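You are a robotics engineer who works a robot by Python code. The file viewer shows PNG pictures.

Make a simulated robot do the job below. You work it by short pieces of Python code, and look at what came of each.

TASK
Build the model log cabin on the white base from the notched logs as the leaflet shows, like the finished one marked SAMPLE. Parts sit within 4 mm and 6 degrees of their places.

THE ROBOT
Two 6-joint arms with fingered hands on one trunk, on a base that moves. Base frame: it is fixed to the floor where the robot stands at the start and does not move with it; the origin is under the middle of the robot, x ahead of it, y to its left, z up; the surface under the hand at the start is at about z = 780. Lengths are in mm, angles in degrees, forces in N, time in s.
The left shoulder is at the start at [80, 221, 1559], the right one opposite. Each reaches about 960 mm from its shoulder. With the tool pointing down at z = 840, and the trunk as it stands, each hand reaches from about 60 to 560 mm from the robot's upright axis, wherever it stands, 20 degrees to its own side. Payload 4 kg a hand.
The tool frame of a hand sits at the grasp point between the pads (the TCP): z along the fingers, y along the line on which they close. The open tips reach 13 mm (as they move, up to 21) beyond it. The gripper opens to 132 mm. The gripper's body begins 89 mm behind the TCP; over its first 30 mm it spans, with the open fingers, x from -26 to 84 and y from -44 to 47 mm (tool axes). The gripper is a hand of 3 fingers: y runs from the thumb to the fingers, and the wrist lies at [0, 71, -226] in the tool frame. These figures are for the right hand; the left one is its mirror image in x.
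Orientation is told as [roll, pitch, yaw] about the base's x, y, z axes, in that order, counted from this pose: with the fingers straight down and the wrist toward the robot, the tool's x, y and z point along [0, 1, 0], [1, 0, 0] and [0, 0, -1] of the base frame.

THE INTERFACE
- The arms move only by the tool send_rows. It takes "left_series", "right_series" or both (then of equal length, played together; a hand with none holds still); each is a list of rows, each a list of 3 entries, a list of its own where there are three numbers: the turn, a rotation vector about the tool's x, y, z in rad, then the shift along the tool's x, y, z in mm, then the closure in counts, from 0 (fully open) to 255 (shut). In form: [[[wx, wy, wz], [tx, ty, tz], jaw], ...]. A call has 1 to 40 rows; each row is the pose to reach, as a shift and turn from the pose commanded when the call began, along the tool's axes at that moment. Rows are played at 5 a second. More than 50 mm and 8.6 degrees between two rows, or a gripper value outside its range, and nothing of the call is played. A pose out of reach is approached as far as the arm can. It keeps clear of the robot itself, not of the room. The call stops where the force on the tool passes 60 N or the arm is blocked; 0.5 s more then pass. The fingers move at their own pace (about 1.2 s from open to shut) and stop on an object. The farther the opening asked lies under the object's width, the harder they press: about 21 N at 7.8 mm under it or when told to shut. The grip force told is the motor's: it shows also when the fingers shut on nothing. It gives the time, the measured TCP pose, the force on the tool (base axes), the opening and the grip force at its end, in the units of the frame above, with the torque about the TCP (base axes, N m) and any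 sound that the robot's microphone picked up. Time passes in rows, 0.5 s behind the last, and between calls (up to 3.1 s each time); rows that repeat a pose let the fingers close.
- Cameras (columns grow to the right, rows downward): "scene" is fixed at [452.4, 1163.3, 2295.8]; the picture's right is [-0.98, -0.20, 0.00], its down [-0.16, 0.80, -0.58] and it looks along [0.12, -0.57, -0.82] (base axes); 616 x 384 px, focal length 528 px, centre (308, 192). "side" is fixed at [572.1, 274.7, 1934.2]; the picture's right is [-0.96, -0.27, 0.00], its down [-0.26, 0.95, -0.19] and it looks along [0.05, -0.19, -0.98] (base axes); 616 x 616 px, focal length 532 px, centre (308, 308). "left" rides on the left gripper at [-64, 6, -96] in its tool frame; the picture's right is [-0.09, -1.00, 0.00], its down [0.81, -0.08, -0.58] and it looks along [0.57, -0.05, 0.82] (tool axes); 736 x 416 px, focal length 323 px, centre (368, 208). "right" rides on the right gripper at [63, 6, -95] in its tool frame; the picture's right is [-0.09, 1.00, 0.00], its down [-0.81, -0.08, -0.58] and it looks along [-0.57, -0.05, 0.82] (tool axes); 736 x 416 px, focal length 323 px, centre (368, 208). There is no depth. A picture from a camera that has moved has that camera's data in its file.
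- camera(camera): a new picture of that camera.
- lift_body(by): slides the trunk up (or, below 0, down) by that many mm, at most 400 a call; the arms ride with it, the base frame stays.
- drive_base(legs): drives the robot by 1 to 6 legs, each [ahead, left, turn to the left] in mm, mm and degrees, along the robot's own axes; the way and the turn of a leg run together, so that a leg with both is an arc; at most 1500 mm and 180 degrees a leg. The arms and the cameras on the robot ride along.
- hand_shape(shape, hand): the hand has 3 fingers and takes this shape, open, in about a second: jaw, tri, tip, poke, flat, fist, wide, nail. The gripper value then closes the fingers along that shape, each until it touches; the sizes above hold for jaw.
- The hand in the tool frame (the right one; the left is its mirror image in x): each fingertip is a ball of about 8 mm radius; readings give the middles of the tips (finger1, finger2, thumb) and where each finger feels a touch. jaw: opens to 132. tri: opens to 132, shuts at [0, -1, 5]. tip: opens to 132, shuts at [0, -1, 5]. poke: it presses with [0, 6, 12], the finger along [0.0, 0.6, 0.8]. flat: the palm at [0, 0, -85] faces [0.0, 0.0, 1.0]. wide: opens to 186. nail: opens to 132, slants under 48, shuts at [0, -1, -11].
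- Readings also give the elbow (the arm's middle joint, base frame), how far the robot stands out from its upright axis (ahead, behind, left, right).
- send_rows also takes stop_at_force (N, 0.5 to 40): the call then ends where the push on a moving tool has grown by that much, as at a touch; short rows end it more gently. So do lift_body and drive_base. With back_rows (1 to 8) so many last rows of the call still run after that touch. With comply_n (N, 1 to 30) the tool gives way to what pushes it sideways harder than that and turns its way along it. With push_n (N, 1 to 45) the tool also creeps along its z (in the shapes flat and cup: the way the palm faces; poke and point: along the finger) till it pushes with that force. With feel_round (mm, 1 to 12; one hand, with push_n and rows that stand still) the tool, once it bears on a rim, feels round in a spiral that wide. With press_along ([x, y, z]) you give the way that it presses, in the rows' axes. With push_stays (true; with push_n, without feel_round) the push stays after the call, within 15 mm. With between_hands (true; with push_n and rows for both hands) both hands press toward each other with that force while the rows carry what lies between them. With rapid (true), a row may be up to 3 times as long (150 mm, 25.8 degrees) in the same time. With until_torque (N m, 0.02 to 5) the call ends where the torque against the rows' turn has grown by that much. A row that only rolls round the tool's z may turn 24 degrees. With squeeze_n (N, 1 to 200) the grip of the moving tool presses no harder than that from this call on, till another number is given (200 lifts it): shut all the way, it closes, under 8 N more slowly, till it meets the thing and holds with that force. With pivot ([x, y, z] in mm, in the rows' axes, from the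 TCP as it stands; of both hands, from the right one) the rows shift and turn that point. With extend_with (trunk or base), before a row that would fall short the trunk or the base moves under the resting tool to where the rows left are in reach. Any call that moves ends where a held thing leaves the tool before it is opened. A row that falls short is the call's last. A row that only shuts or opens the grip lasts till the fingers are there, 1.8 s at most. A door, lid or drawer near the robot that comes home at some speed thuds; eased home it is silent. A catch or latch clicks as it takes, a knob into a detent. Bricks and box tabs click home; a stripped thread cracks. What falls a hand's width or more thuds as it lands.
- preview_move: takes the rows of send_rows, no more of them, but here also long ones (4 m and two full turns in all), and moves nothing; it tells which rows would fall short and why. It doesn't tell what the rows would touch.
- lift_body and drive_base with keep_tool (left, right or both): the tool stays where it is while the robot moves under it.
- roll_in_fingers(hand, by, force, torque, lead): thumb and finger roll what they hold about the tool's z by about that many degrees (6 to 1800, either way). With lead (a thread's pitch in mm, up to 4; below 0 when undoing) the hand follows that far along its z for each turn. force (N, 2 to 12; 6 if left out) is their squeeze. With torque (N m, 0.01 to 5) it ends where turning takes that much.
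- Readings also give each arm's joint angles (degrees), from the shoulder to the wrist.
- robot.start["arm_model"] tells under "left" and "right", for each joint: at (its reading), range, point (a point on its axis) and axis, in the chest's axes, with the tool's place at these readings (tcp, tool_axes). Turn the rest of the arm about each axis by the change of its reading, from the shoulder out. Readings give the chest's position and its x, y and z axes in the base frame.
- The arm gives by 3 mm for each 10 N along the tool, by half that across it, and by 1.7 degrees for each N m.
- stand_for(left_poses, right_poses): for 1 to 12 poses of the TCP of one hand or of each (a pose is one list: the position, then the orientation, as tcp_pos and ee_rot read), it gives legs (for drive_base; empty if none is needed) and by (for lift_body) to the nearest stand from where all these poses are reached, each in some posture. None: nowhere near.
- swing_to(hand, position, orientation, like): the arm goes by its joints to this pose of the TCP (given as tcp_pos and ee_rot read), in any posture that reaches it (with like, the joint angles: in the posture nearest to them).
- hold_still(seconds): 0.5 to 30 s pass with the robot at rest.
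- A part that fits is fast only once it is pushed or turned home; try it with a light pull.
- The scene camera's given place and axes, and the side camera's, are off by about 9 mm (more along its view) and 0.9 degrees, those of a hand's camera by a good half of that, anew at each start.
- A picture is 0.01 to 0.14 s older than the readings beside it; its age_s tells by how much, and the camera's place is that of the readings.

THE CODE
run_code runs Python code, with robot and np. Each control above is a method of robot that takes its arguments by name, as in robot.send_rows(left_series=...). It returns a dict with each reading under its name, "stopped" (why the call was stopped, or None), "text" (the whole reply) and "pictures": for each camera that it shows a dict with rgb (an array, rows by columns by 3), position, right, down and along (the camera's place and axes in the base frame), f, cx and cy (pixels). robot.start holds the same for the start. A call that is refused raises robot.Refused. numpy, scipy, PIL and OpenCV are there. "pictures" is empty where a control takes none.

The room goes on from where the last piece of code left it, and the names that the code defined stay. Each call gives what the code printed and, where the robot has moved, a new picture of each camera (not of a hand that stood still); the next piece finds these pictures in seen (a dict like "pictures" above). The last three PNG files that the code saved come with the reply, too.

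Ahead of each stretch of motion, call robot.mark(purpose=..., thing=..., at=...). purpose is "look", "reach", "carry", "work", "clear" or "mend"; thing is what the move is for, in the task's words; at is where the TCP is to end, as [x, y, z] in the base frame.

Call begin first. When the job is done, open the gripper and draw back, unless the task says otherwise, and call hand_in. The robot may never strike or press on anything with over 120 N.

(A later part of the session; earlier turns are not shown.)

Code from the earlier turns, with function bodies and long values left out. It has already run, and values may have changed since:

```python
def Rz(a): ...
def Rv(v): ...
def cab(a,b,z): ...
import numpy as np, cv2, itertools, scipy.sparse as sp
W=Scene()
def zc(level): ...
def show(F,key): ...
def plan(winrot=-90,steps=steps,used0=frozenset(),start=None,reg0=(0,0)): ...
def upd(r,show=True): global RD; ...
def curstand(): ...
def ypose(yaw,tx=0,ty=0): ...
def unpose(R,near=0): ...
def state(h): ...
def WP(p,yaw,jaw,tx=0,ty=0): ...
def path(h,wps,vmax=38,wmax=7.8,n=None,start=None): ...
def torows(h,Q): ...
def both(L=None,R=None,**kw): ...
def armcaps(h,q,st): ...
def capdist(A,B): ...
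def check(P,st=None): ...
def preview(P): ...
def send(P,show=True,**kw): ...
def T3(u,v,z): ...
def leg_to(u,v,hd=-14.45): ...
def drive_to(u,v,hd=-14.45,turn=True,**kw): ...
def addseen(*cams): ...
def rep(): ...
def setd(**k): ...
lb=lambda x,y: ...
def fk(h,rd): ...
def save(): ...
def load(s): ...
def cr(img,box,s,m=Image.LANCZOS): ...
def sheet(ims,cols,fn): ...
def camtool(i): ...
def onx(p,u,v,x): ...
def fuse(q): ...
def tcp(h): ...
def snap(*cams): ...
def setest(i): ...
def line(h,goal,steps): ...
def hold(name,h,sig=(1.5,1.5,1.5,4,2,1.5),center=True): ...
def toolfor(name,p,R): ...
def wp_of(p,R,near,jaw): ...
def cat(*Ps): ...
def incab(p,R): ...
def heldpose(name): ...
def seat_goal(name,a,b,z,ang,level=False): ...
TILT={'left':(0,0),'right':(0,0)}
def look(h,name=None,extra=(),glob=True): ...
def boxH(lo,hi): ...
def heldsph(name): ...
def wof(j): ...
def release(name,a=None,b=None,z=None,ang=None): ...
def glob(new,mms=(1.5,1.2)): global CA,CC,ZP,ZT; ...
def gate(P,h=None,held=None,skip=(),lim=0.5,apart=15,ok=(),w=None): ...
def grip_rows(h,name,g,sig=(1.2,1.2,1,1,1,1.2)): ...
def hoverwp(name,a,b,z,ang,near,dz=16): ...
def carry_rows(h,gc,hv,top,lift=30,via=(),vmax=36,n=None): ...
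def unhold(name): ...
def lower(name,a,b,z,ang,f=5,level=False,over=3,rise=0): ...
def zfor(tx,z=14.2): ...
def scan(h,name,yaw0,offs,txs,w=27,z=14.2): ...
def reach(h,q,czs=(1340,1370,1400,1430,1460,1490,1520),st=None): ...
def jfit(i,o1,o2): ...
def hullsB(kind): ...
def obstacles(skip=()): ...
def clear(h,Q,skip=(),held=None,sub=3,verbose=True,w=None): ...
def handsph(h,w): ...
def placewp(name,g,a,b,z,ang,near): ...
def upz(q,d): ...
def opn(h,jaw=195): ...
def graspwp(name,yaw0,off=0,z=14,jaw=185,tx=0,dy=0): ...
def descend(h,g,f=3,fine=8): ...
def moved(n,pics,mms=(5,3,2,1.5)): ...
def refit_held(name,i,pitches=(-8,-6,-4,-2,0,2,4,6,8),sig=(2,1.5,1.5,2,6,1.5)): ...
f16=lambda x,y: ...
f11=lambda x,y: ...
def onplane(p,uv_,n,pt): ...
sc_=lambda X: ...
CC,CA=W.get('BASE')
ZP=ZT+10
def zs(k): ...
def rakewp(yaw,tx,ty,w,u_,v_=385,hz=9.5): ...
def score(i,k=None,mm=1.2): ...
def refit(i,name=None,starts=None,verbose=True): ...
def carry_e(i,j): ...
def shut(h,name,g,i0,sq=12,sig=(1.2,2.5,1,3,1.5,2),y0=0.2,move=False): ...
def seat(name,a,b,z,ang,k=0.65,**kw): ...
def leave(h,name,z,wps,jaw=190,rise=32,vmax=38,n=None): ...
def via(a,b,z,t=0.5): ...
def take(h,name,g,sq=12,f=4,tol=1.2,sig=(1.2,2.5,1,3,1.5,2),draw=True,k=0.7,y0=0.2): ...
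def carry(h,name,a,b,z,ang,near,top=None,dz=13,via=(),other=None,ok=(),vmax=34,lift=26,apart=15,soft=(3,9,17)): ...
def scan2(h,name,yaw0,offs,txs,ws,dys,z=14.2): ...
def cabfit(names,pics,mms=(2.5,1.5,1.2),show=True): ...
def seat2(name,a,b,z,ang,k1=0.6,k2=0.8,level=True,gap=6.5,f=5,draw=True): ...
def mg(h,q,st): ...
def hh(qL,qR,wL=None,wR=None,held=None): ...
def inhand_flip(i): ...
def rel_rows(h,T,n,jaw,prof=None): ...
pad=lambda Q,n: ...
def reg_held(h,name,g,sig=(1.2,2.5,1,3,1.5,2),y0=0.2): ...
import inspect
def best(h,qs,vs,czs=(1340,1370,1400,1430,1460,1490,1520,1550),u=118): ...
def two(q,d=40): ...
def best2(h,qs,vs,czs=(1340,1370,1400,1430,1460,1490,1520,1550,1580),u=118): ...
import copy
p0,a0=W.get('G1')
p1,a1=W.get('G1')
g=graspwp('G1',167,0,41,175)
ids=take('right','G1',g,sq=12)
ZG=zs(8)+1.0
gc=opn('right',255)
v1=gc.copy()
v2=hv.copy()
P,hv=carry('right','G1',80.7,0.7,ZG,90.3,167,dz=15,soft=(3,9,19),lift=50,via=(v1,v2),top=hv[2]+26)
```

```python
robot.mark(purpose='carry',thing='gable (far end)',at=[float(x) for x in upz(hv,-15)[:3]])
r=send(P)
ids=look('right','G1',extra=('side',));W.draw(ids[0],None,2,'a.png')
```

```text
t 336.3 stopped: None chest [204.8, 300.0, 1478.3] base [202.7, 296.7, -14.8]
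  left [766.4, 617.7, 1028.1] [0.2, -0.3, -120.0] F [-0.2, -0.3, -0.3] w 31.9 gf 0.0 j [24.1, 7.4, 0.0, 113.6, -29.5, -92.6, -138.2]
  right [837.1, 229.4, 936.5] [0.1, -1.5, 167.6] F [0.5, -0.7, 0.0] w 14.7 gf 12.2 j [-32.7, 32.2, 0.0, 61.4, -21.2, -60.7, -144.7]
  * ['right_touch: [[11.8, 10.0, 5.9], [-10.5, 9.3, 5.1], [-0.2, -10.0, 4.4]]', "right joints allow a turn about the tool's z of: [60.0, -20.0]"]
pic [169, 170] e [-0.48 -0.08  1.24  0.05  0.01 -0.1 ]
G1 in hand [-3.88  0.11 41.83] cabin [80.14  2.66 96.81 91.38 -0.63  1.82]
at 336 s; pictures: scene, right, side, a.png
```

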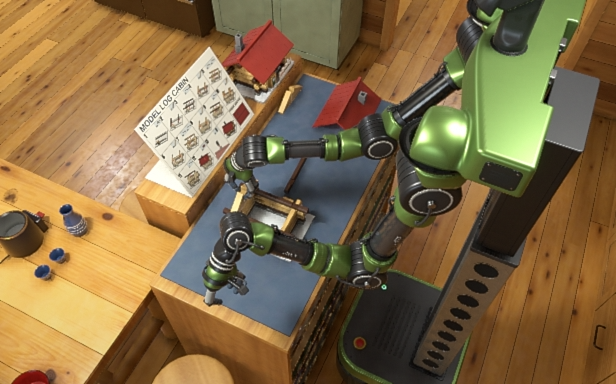

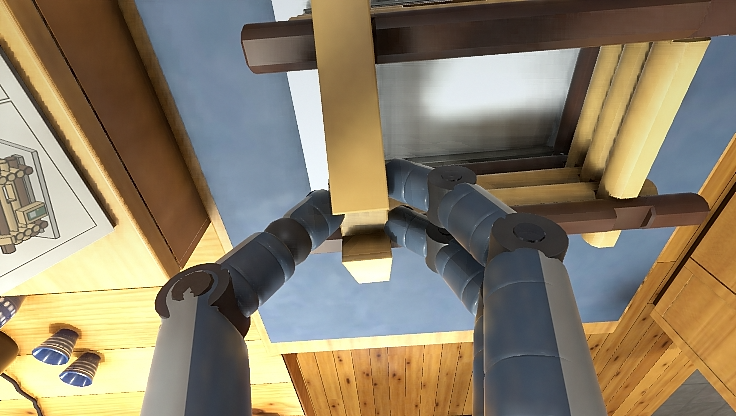

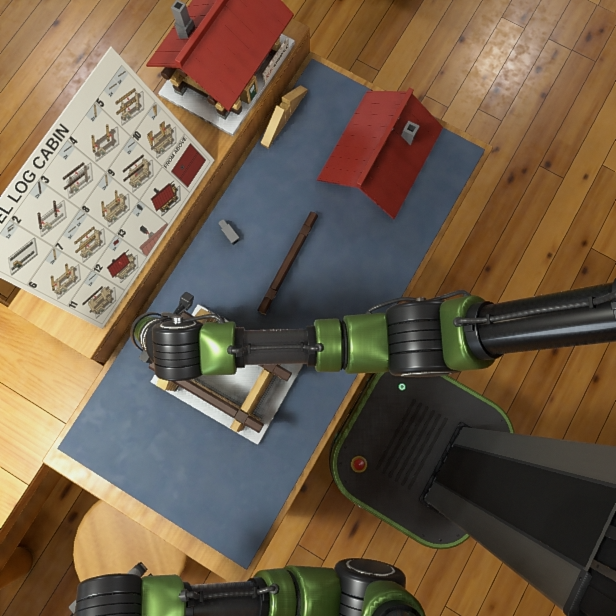

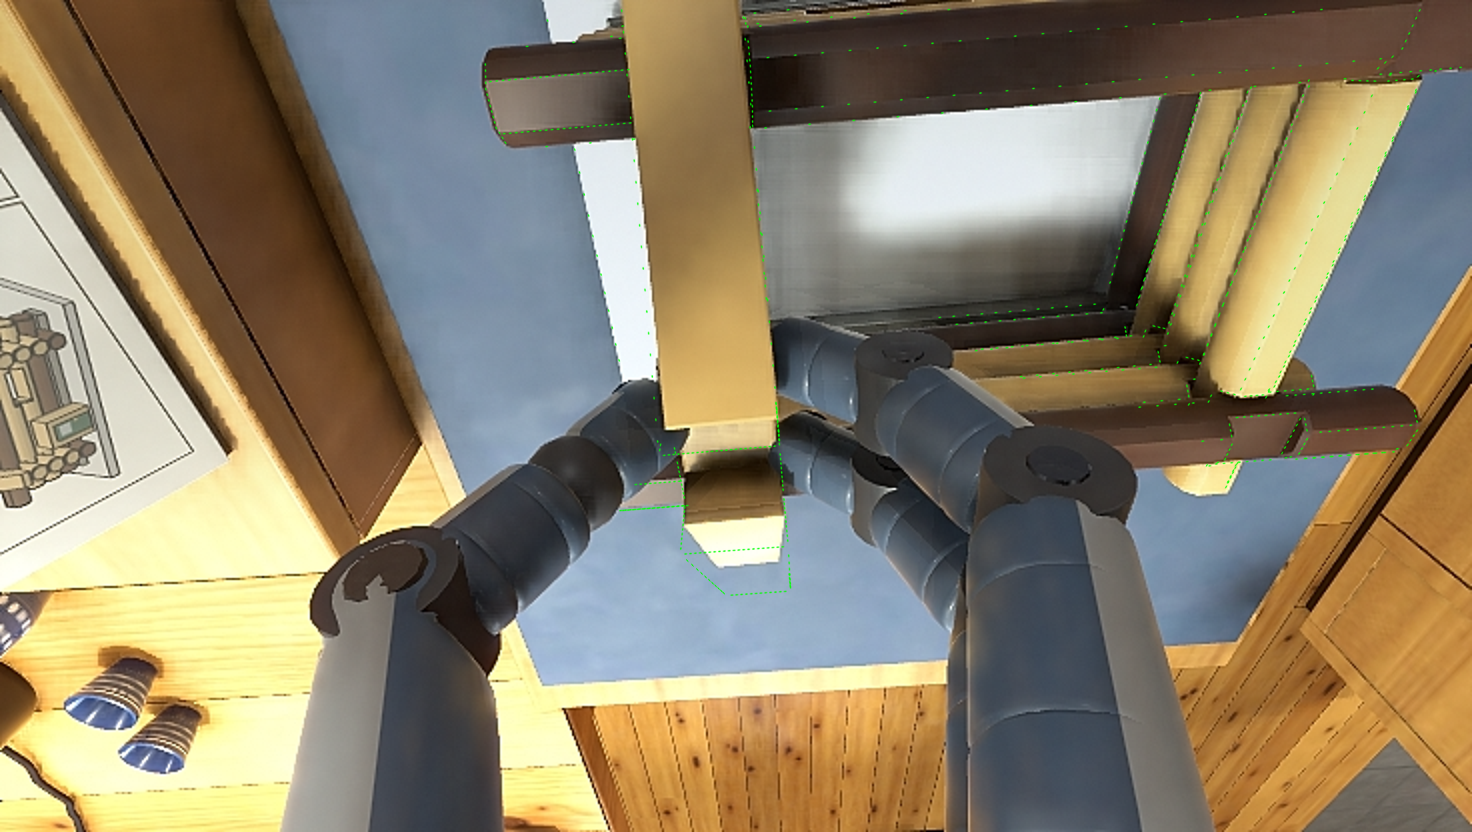

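```python
def refit_free(name,i,starts,sig=(3,1.5,5,2,6,1.5),extra=()):
    k=W.world[name];I0=copy.deepcopy(W.inst[k]);e0=W.pics[i]['e'].copy();res=[];c=np.array([0,0,4.6])
    for dx,dz,d in starts:
        I=W.inst[k]=copy.deepcopy(I0);G=Rv(np.radians([0,d,0]));I['p']=c+G@(I0['p']-c)+[dx,0,dz];I['R']=G@I0['R'];I['p0'],I['R0']=I['p'].copy(),I['R'].copy();I['sig']=sig;W.pics[i]['e'][:]=e0
        W.fit([i],mms=(2.5,1.5,1.2),cams=False,dims=False,free=[k]);q=W.pics[i];W.match(i,1.2);r_=W.lin(q)[0];m=q['m']['K']==k;sc_=(q['m']['W']*np.exp(-(r_/0.8)**2))[m].sum()
        res.append((sc_,copy.deepcopy(W.inst[k]),q['e'].copy()));print((dx,dz,d),round(sc_),W.inst[k]['p'].round(1),incab(*heldpose(name)))
    b=max(res,key=lambda x:x[0]);W.inst[k]=b[1];W.pics[i]['e']=b[2];W.match(i,1.2);setest(i);print('best',W.inst[k]['p'].round(2),incab(*heldpose(name)))
refit_free('G1',169,[(dx,dz,d) for dx in(0,3) for dz in(0,3,6,9) for d in(-4,0,4)])
W.draw(169,None,2,'a.png')
```

```text
(0, 0, -4) 51 [-7.2 -0.  45.6] [80.11  6.01 93.   91.76 -0.88  1.36]
(0, 0, 0) 50 [-6.7 -0.1 45.8] [80.18  5.49 92.87 91.7  -0.31  1.36]
(0, 0, 4) 50 [-6.5 -0.  46.4] [80.13  5.28 92.25 91.77  0.43  1.38]
(0, 3, -4) 44 [-4.6 -0.1 47.8] [80.24  3.34 90.85 91.77 -2.21  1.16]
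(0, 3, 0) 65 [-4.9 -1.3 49.3] [81.39  3.66 89.27 90.97  3.54  0.38]
(0, 3, 4) 65 [-4.8 -1.6 49.3] [81.67  3.61 89.27 90.79  3.58  0.14]
(0, 6, -4) 79 [-3.3 -0.7 49.3] [80.76  2.1  89.31 91.5  -0.73  0.79]
(0, 6, 0) 99 [-2.4 -2.  50.2] [82.04  1.23 88.39 90.72  1.22 -0.33]
(0, 6, 4) 99 [-2.3 -2.  50.1] [82.07  1.13 88.46 90.71  1.36 -0.31]
(0, 9, -4) 79 [-3.4 -0.7 49.4] [80.76  2.16 89.27 91.5  -0.75  0.79]
(0, 9, 0) 80 [-3.1 -0.7 49.3] [80.82  1.93 89.36 91.47 -0.61  0.74]
(0, 9, 4) 99 [-2.4 -2.  50.2] [82.08  1.16 88.39 90.69  1.31 -0.36]
(3, 0, -4) 56 [-4.5  0.2 45.9] [79.95  3.28 92.76 91.92 -3.7   1.47]
(3, 0, 0) 41 [-4.8 -0.  48.2] [80.08  3.56 90.48 91.74  1.43  1.56]
(3, 0, 4) 64 [-4.7 -1.6 49.2] [81.63  3.46 89.42 90.79  3.59  0.18]
(3, 3, -4) 80 [-3.1 -0.7 49.2] [80.78  1.86 89.46 91.49 -0.62  0.78]
(3, 3, 0) 81 [-2.9 -0.8 49.1] [80.88  1.66 89.51 91.42 -0.48  0.7 ]
(3, 3, 4) 99 [-2.2 -2.  50. ] [82.07  0.99 88.57 90.68  1.34 -0.35]
(3, 6, -4) 80 [-3.1 -0.7 49.2] [80.78  1.9  89.43 91.5  -0.63  0.79]
(3, 6, 0) 81 [-2.9 -0.8 49.1] [80.84  1.71 89.5  91.45 -0.51  0.74]
(3, 6, 4) 98 [-2.2 -2.  50.1] [82.08  1.02 88.54 90.69  1.33 -0.36]
(3, 9, -4) 63 [-1.4 -2.  50.9] [82.1   0.25 87.69 90.78 -0.48 -0.4 ]
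(3, 9, 0) 70 [-1.1 -2.1 50.9] [82.16 -0.13 87.73 90.74 -0.04 -0.44]
(3, 9, 4) 69 [-0.2 -0.9 52.9] [80.93 -1.06 85.7  91.34  4.06  0.77]
best [-2.36 -2.02 50.2 ] [82.25  1.28 88.7  90.66  1.3  -0.36]
at 336 s; pictures: a.png
```

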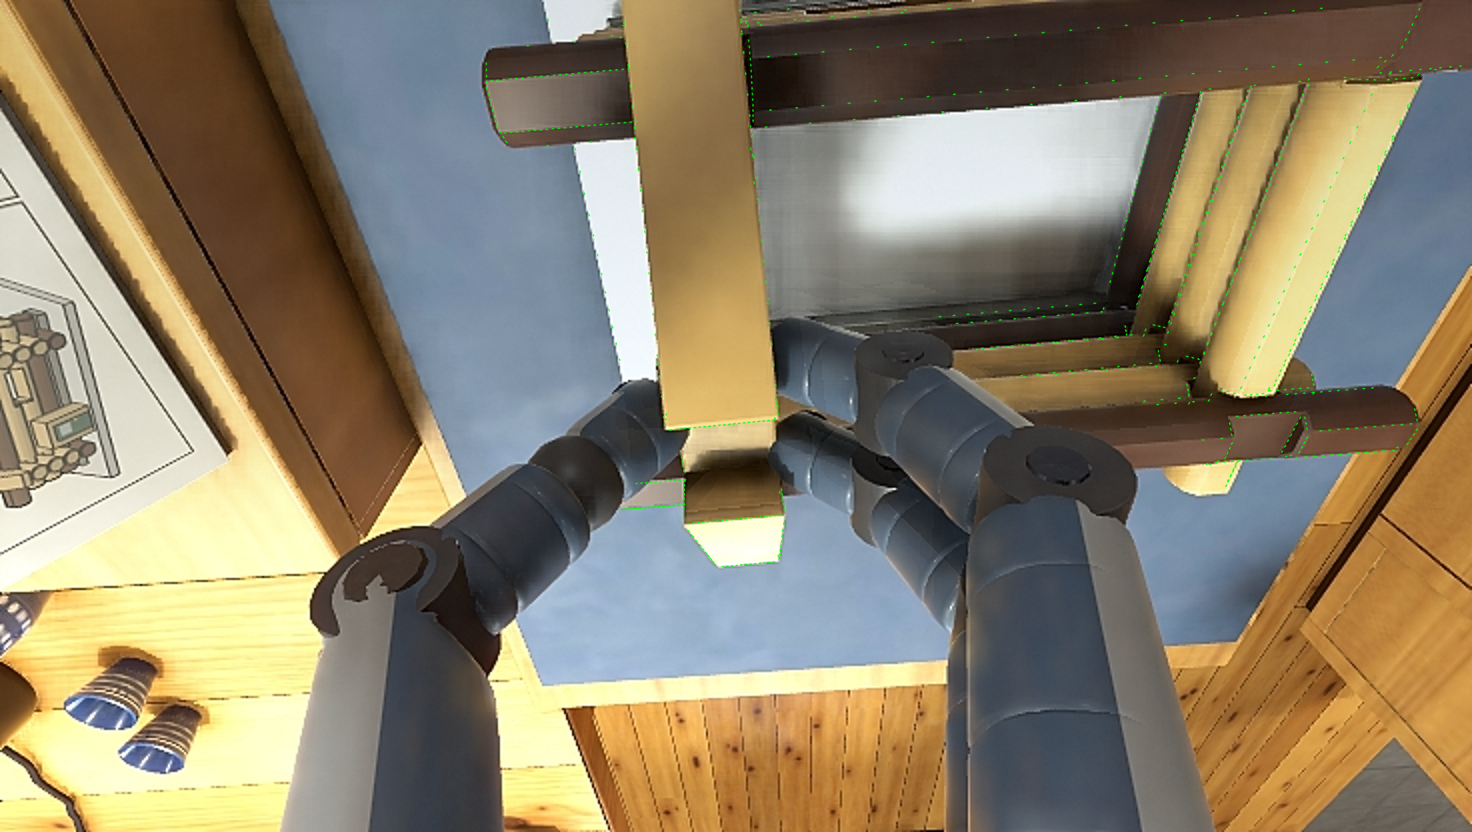

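```python
ids=look('right','G1');c=incab(*heldpose('G1'));print(round(score(ids[0],W.world['G1'])))
TILT['right']=tuple(state('right')[4:6])
if abs(c[2]-88.7)<1.5 and score(ids[0],W.world['G1'])>70:
    ids=seat('G1',80.9,0.9,ZG,90.4,k=0.85,f=4)
else:
    W.draw(ids[0],None,2,'a.png')
```

```text
pic [171] e [-0.21 -0.12  1.45  0.07  0.04 -0.14]
G1 in hand [-2.35 -2.02 50.2 ] cabin [82.33  1.18 88.6  90.64  1.3  -0.34]
99
shift [-1.24 -0.05 -6.3  -0.24  0.    0.  ]
t 338.2 stopped: None chest [204.9, 300.0, 1478.3] base [202.7, 296.7, -14.8]
  left [766.6, 617.7, 1028.1] [0.2, -0.3, -120.0] F [-0.3, -0.5, 0.6] w 31.9 gf 0.1 j [24.1, 7.4, 0.0, 113.7, -29.5, -92.6, -138.2]
  right [835.8, 230.4, 929.4] [0.1, -1.6, 167.1] F [0.0, 0.2, 1.1] w 15.7 gf 11.6 j [-32.8, 32.1, 0.0, 60.4, -21.8, -60.0, -143.5]
  * ['right_touch: [[12.0, 9.5, 4.8], [-11.0, 8.5, 4.5], [-0.1, -10.1, 4.9]]', "right joints allow a turn about the tool's z of: [60.0, -20.0]"]
height over seat -2.2 torque [0.01, 0.02, 0.0]
pic [172] e [-0.01  0.4   1.02 -0.02  0.05 -0.04]
G1 in hand [-3.51 -1.86 49.79] cabin [80.29  3.31 81.28 90.12 -0.25  0.28]
at 338 s; pictures: scene, right, side, a.png
```

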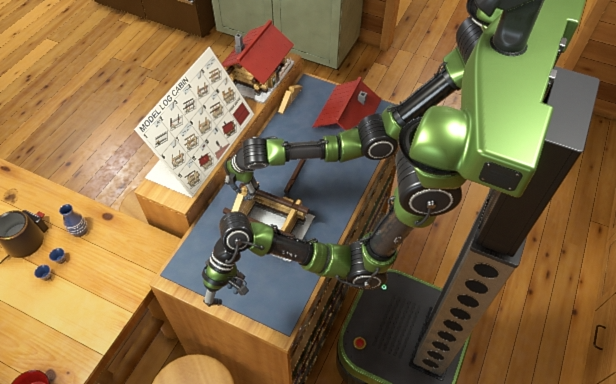

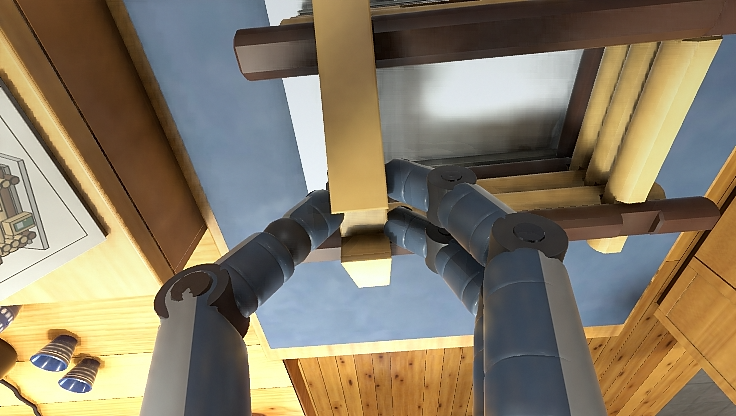

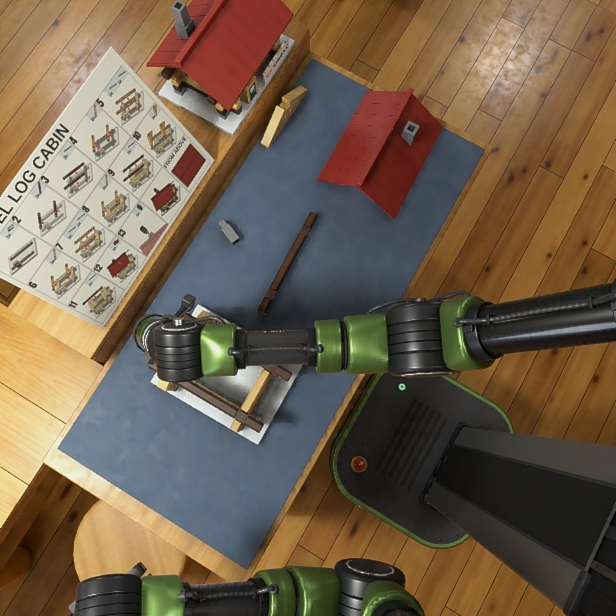

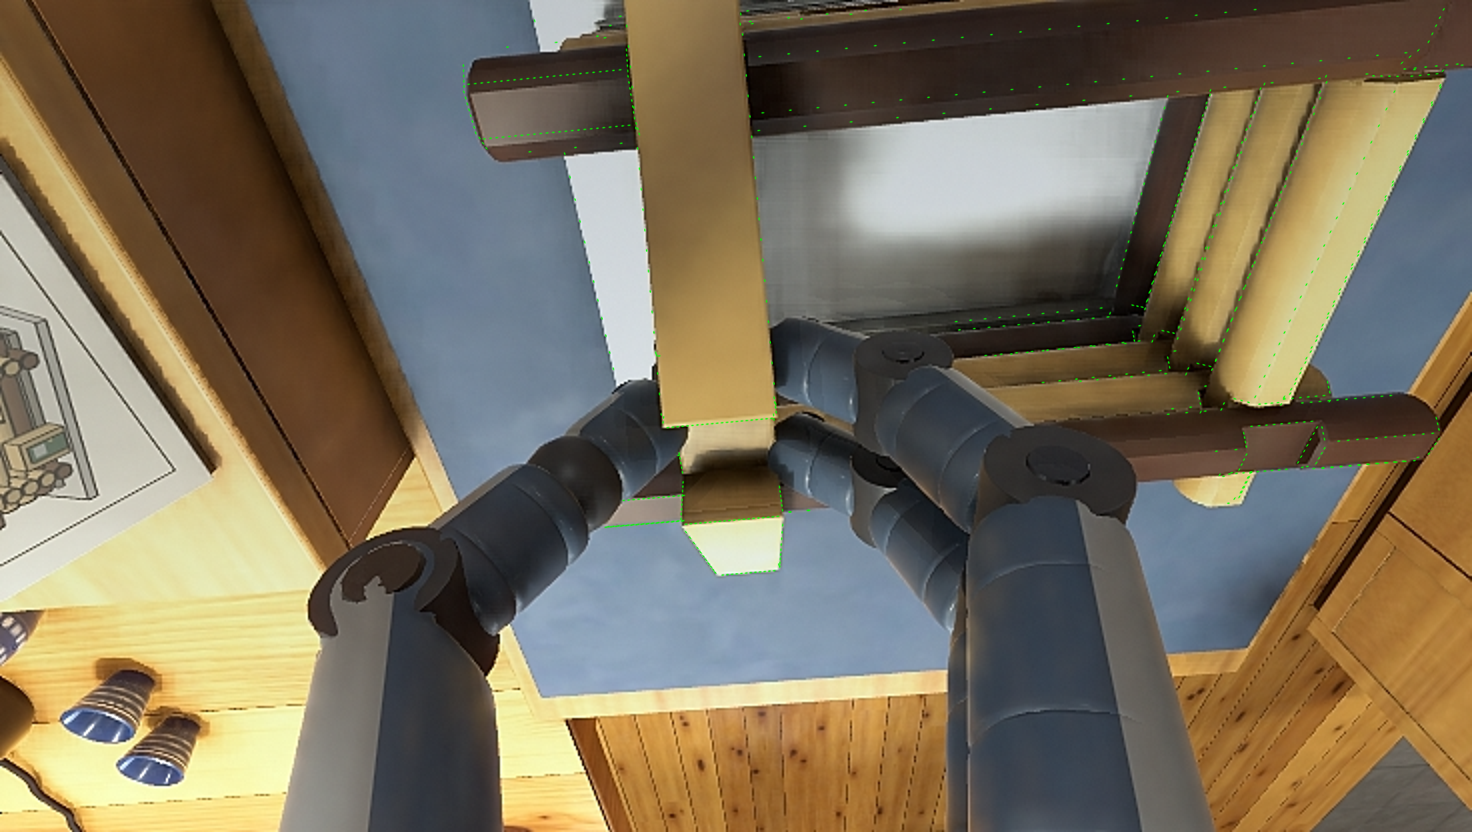

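```python
il=snap('left');W.fit(il,mms=(3,2,1.5,1.2),cams=False,dims=False,free=[]);print(W.pics[il[0]]['e'].round(2))
k=W.world['G1'];print(W.pics[il[0]].keys())
W.draw(il[0],None,2,'a.png')
I=W.inst[k];I['p0'],I['R0']=I['p'].copy(),I['R'].copy();I['sig']=(3,1.5,5,2,6,1.5)
W.fit([172],mms=(1.5,1.2),cams=False,dims=False,free=[k]);setest(172);print(incab(*heldpose('G1')),score(172,k))
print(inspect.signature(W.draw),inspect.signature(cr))
```

```text
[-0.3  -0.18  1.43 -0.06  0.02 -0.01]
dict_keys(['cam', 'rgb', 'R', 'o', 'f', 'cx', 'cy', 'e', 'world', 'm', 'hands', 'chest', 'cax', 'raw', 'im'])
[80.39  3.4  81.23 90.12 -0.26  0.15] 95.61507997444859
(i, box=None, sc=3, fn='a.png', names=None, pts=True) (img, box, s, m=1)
at 338 s; pictures: a.png
```

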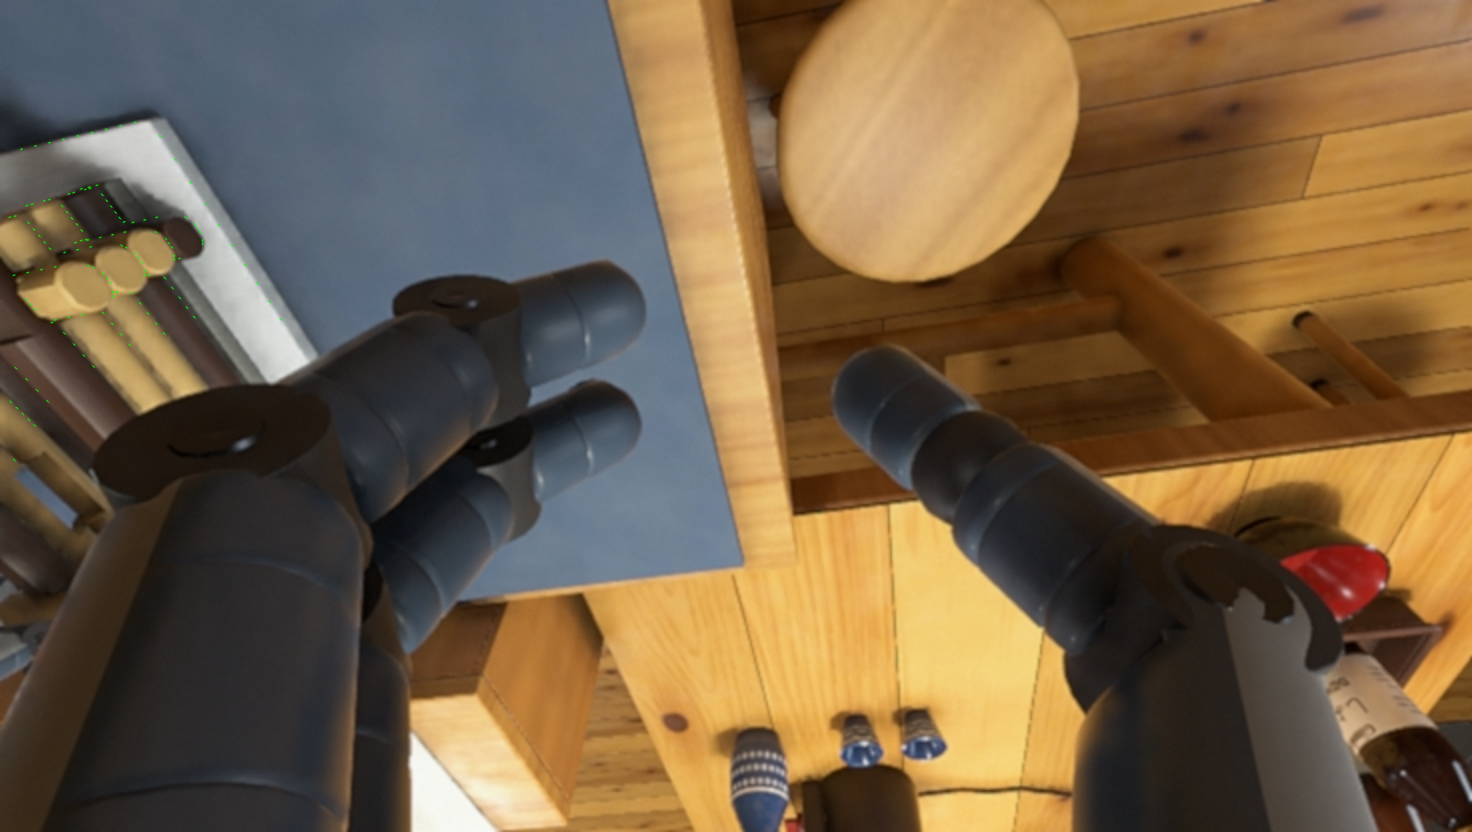

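```python
robot.mark(purpose='carry',thing='gable (far end)',at=[float(x) for x in seat_goal('G1',80.5,0.7,81.4,90.2)[:3]])
g=seat_goal('G1',80.5,0.7,81.3,90.2);s=state('right');print((g-s).round(2))
Q=np.array([upz(s+(g-s)*0.3,1.2),upz(g,1.5),upz(g,0.3),upz(g,-0.6)]);Q[:,6]=255
r=send({'right':Q},stop_at_force=4)
ids=look('right','G1');W.draw(ids[0],None,2,'a.png')
```

```text
[-0.61 -2.68  0.07  0.08  0.1  -0.09  0.  ]
t 339.2 stopped: None chest [204.8, 300.2, 1478.4] base [202.7, 296.7, -14.8]
  left [766.7, 618.7, 1029.1] [0.2, -0.3, -120.0] F [-0.4, -0.3, 0.1] w 31.9 gf 0.1 j [24.1, 7.4, 0.0, 113.7, -29.5, -92.7, -138.2]
  right [834.1, 227.0, 929.4] [0.1, -1.6, 167.1] F [0.7, 0.1, 0.4] w 15.8 gf 12.0 j [-32.6, 31.7, 0.0, 60.9, -21.6, -60.1, -143.8]
  * ['right_touch: [[12.5, 10.0, 4.7], [-11.0, 9.1, 4.9], [0.3, -11.5, 3.9]]', "right joints allow a turn about the tool's z of: [60.0, -20.0]"]
pic [174] e [-0.38 -0.    0.95  0.02  0.09 -0.1 ]
G1 in hand [-3.61 -2.12 49.77] cabin [80.54  0.29 81.28 89.85 -0.41  0.05]
at 339 s; pictures: scene, side, a.png
```

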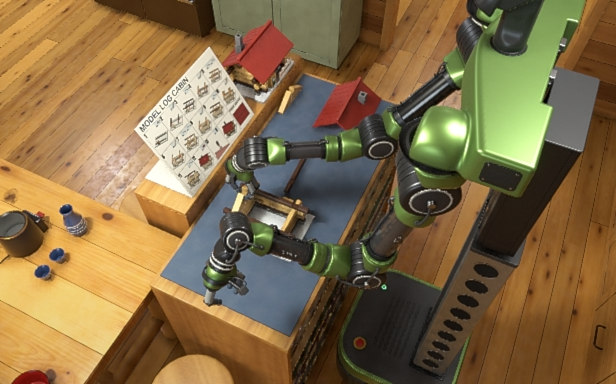

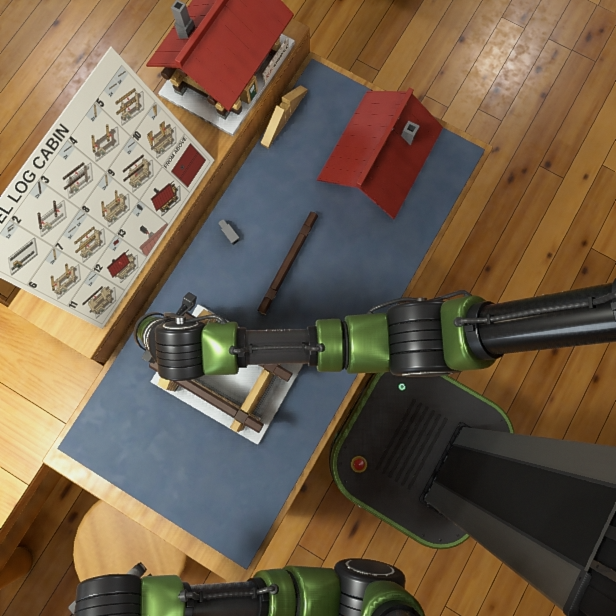

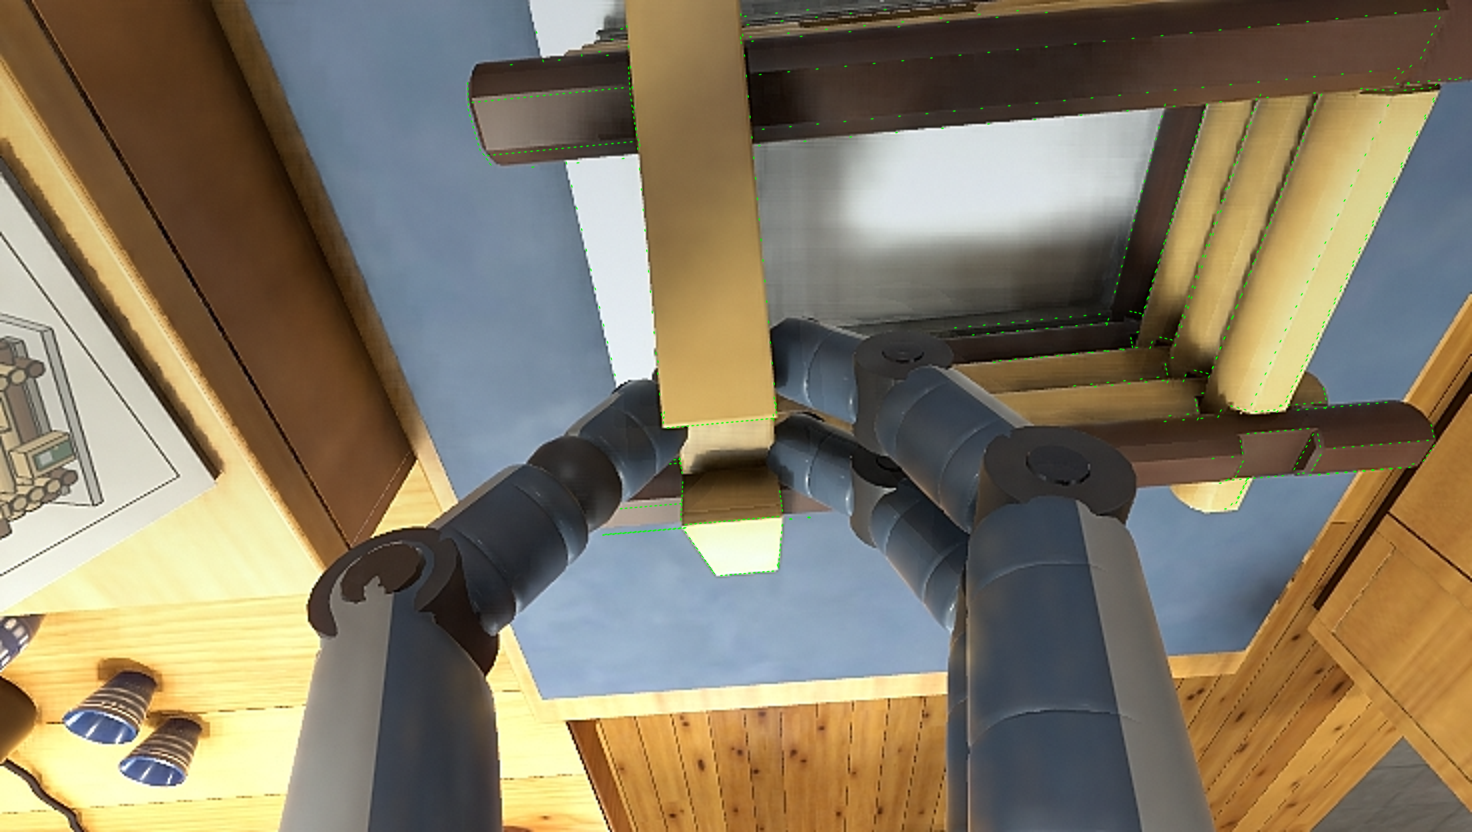

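```python
def refit_placed(names,pics,sig=(1.5,2,0.5,.01,.01,1.2),mms=(3.5,2.5,1.5,1.2)):
    for n in names:
        I=W.inst[W.world[n]];W.add(n,I['kind'],I['p'].copy(),I['R'].copy(),mode='free',sig=sig)
    cabfit(names,pics,mms=mms)
for n in('DL1','DL2'):print(n,incab(*W.pose(W.world[n],W.pics[174])))
refit_placed(['DL1','DL2','LS5','LS6'],[174]);setest(174);print(incab(*heldpose('G1')),W.pics[174]['e'].round(2))
W.draw(174,None,2,'a.png')
```

```text
DL1 [  0.46  56.85  73.31 179.6   -0.    -0.  ]
DL2 [  1.6  -54.6   72.2   -0.35   0.     0.  ]
DL1 [  0.46  54.95  73.39 179.01  -0.    -0.  ]
DL2 [  0.91 -55.09  72.19  -0.75   0.     0.  ]
LS5 [80.68  0.83 62.1  89.96  0.    0.  ]
LS6 [-80.58   1.81  62.11  90.35  -0.     0.  ]
[80.37 -0.21 81.35 89.82 -0.46  0.01] [-0.71 -0.48  1.01  0.05  0.03 -0.12]
at 339 s; pictures: a.png
```

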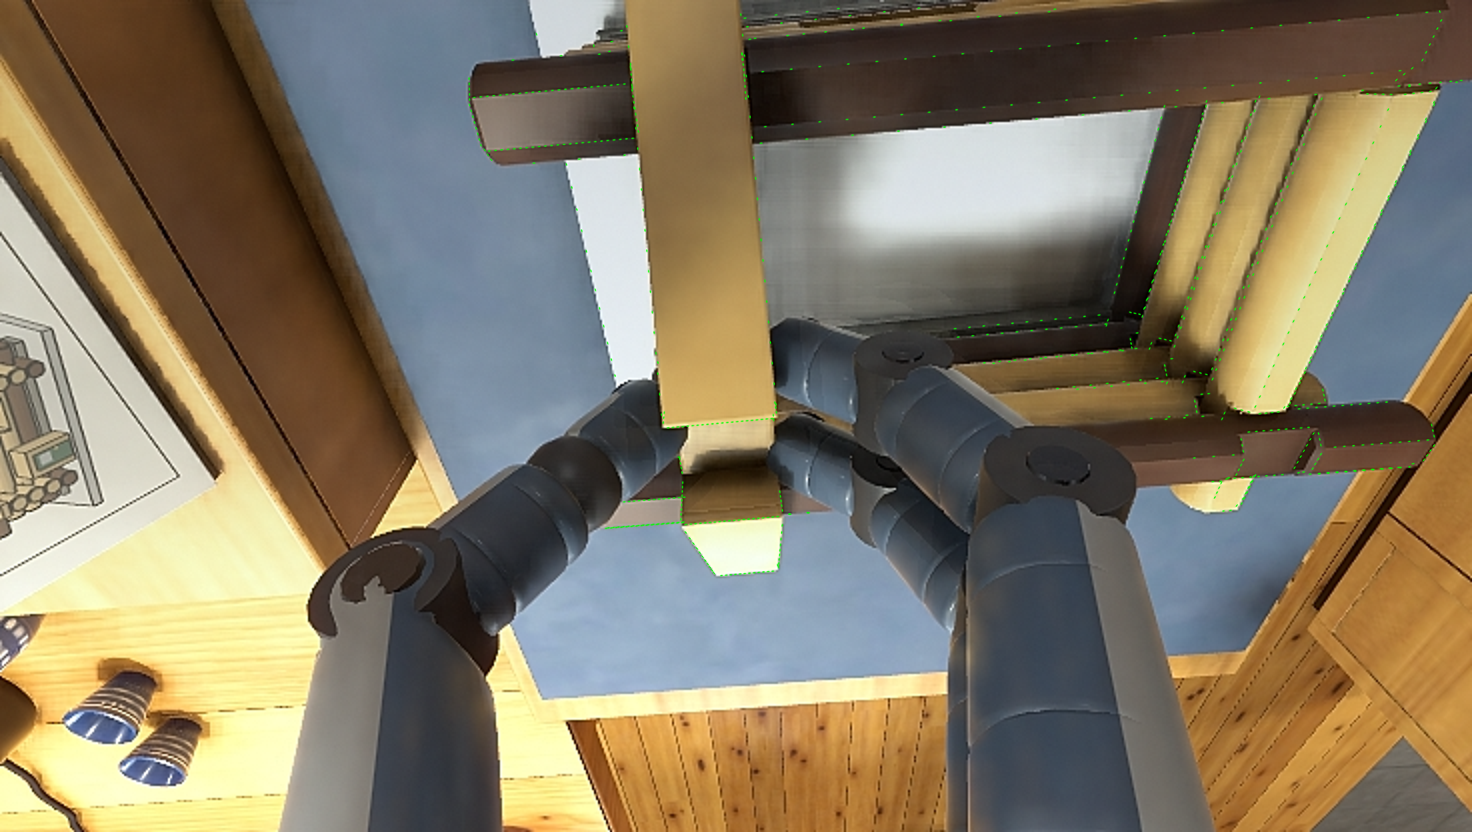

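```python
for z in(34,40):
  for tx in(0,-8,-12,-16,-20,8,12,16,20):
    for w in (30,):
        o=[]
        for dy in(0,-3,3):
            g=graspwp('G2',167,0,z,190,tx,dy);R=ypose(*g[3:6]);up=g.copy();up[:3]-=R[:,2]*35
            c=clear('right',np.array([up,g]),skip=(),verbose=False,w=w)
            o.append([(n,round(float(d),1)) for n,d in list(c.items())[:3]])
        print(z,tx,w,*o)
print([o[0] for o in obstacles(())])
```

```text
34 0 30 [('sample', -19.2), ('shelf', -10.5), ('G2', 4.4)] [('sample', -16.2), ('shelf', -7.5), ('G2', 1.4)] [('sample', -22.2), ('shelf', -11.4), ('G2', 1.4)]
34 -8 30 [('sample', -30.6), ('shelf', -15.1), ('G2', 1.0)] [('sample', -27.7), ('shelf', -13.0), ('G2', 1.2)] [('sample', -33.6), ('shelf', -18.0), ('G2', -2.0)]
34 -12 30 [('sample', -37.4), ('shelf', -17.0), ('G2', -0.9)] [('sample', -34.5), ('shelf', -16.3), ('G2', 1.0)] [('sample', -40.3), ('shelf', -19.9), ('G2', -3.8)]
34 -16 30 [('sample', -47.3), ('shelf', -20.7), ('G2', -2.9)] [('sample', -44.4), ('shelf', -19.3), ('G2', -0.0)] [('sample', -50.2), ('shelf', -21.6), ('G2', -5.8)]
34 -20 30 [('sample', -57.0), ('shelf', -24.0), ('G2', -4.9)] [('sample', -54.2), ('shelf', -21.2), ('G2', -2.1)] [('sample', -59.8), ('shelf', -25.5), ('G2', -7.7)]
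34 8 30 [('sample', -11.7), ('shelf', -3.6), ('G2', 2.6)] [('sample', -8.7), ('shelf', -1.3), ('G2', -0.4)] [('sample', -14.7), ('shelf', -6.5), ('G2', 1.2)]
34 12 30 [('sample', -7.6), ('shelf', -0.8), ('G2', 1.5)] [('sample', -4.7), ('G2', -1.4), ('shelf', 2.0)] [('sample', -10.5), ('shelf', -3.5), ('G2', 1.0)]
34 16 30 [('sample', -3.4), ('G2', 0.4), ('shelf', 2.3)] [('G2', -2.6), ('sample', -0.5), ('shelf', 5.0)] [('sample', -6.2), ('shelf', -0.2), ('G2', 0.7)]
34 20 30 [('G2', -0.5), ('sample', 1.0), ('shelf', 5.3)] [('G2', -3.5), ('sample', 3.9), ('shelf', 8.1)] [('sample', -1.8), ('G2', 0.2), ('shelf', 2.5)]
40 0 30 [('sample', -19.2), ('shelf', -8.2), ('G2', 4.4)] [('sample', -16.2), ('shelf', -5.2), ('G2', 1.4)] [('sample', -22.2), ('shelf', -10.1), ('G2', 1.4)]
40 -8 30 [('sample', -30.6), ('shelf', -12.2), ('G2', 1.1)] [('sample', -27.7), ('shelf', -11.3), ('G2', 1.2)] [('sample', -33.6), ('shelf', -15.1), ('G2', -1.9)]
40 -12 30 [('sample', -36.2), ('shelf', -15.1), ('G2', -0.4)] [('sample', -33.3), ('shelf', -14.1), ('G2', 1.0)] [('sample', -39.2), ('shelf', -16.7), ('G2', -3.4)]
40 -16 30 [('sample', -45.9), ('shelf', -18.6), ('G2', -1.6)] [('sample', -43.2), ('shelf', -15.8), ('G2', 0.7)] [('sample', -48.3), ('shelf', -19.4), ('G2', -4.3)]
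40 -20 30 [('sample', -54.3), ('shelf', -20.2), ('G2', -2.3)] [('sample', -51.8), ('shelf', -17.5), ('G2', 0.2)] [('sample', -56.9), ('shelf', -23.0), ('G2', -4.4)]
40 8 30 [('sample', -11.7), ('shelf', -2.0), ('G2', 3.5)] [('sample', -8.7), ('shelf', 0.5), ('G2', 0.6)] [('sample', -14.7), ('shelf', -5.0), ('G2', 1.2)]
40 12 30 [('sample', -7.6), ('shelf', 0.5), ('G2', 3.2)] [('sample', -4.7), ('G2', 0.4), ('shelf', 3.2)] [('sample', -10.5), ('shelf', -2.1), ('G2', 1.0)]
40 16 30 [('sample', -3.4), ('G2', 3.0), ('shelf', 3.4)] [('sample', -0.5), ('G2', 0.4), ('shelf', 6.0)] [('sample', -6.2), ('shelf', 0.6), ('G2', 0.7)]
40 20 30 [('sample', 1.0), ('G2', 3.0), ('shelf', 5.7)] [('G2', 0.2), ('sample', 3.9), ('shelf', 8.5)] [('sample', -1.8), ('G2', 0.2), ('shelf', 3.0)]
['shelf', 'sample', 'leaflet', 'DS1', 'DS1', 'DS1', 'DS1', 'DS1', 'DS2', 'DS2', 'DS2', 'DS2', 'DS2', 'DM1', 'DM1', 'DM1', 'DM1', 'DM1', 'DM2', 'DM2', 'DM2', 'DM2', 'DM2', 'DL1', 'DL1', 'DL1', 'DL1', 'DL1', 'DL2', 'DL2', 'DL2', 'DL2', 'DL2', 'DL3', 'DL3', 'DL3', 'DL3', 'DL3', 'LS1', 'LS1', 'LS1', 'LS1', 'LS1', 'LS2', 'LS2', 'LS2', 'LS2', 'LS2', 'LS3', 'LS3', 'LS3', 'LS3', 'LS3', 'LS4', 'LS4', 'LS4', 'LS4', 'LS4', 'LS5', 'LS5', 'LS5', 'LS5', 'LS5', 'LL1', 'LL1', 'LL1', 'LL1', 'LL1', 'LW2', 'LW2', 'LW2', 'LW2', 'LW2', 'LW1', 'LW1', 'LW1', 'LW1', 'LW1', 'LW1', 'LW1', 'LL2', 'LL2', 'LL2', 'LL2', 'LL2', 'LS6', 'LS6', 'LS6', 'LS6', 'LS6', 'G2', 'G2', 'G2', 'ROOF', 'ROOF', 'ROOF', 'ROOF', 'BASE', 'BASE', 'BASE', 'BASE', 'BASE', 'BASE', 'BASE', 'BASE', 'BASE', 'BASE', 'CH', 'CH']
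at 339 s; pictures: none, as the robot has not moved
```

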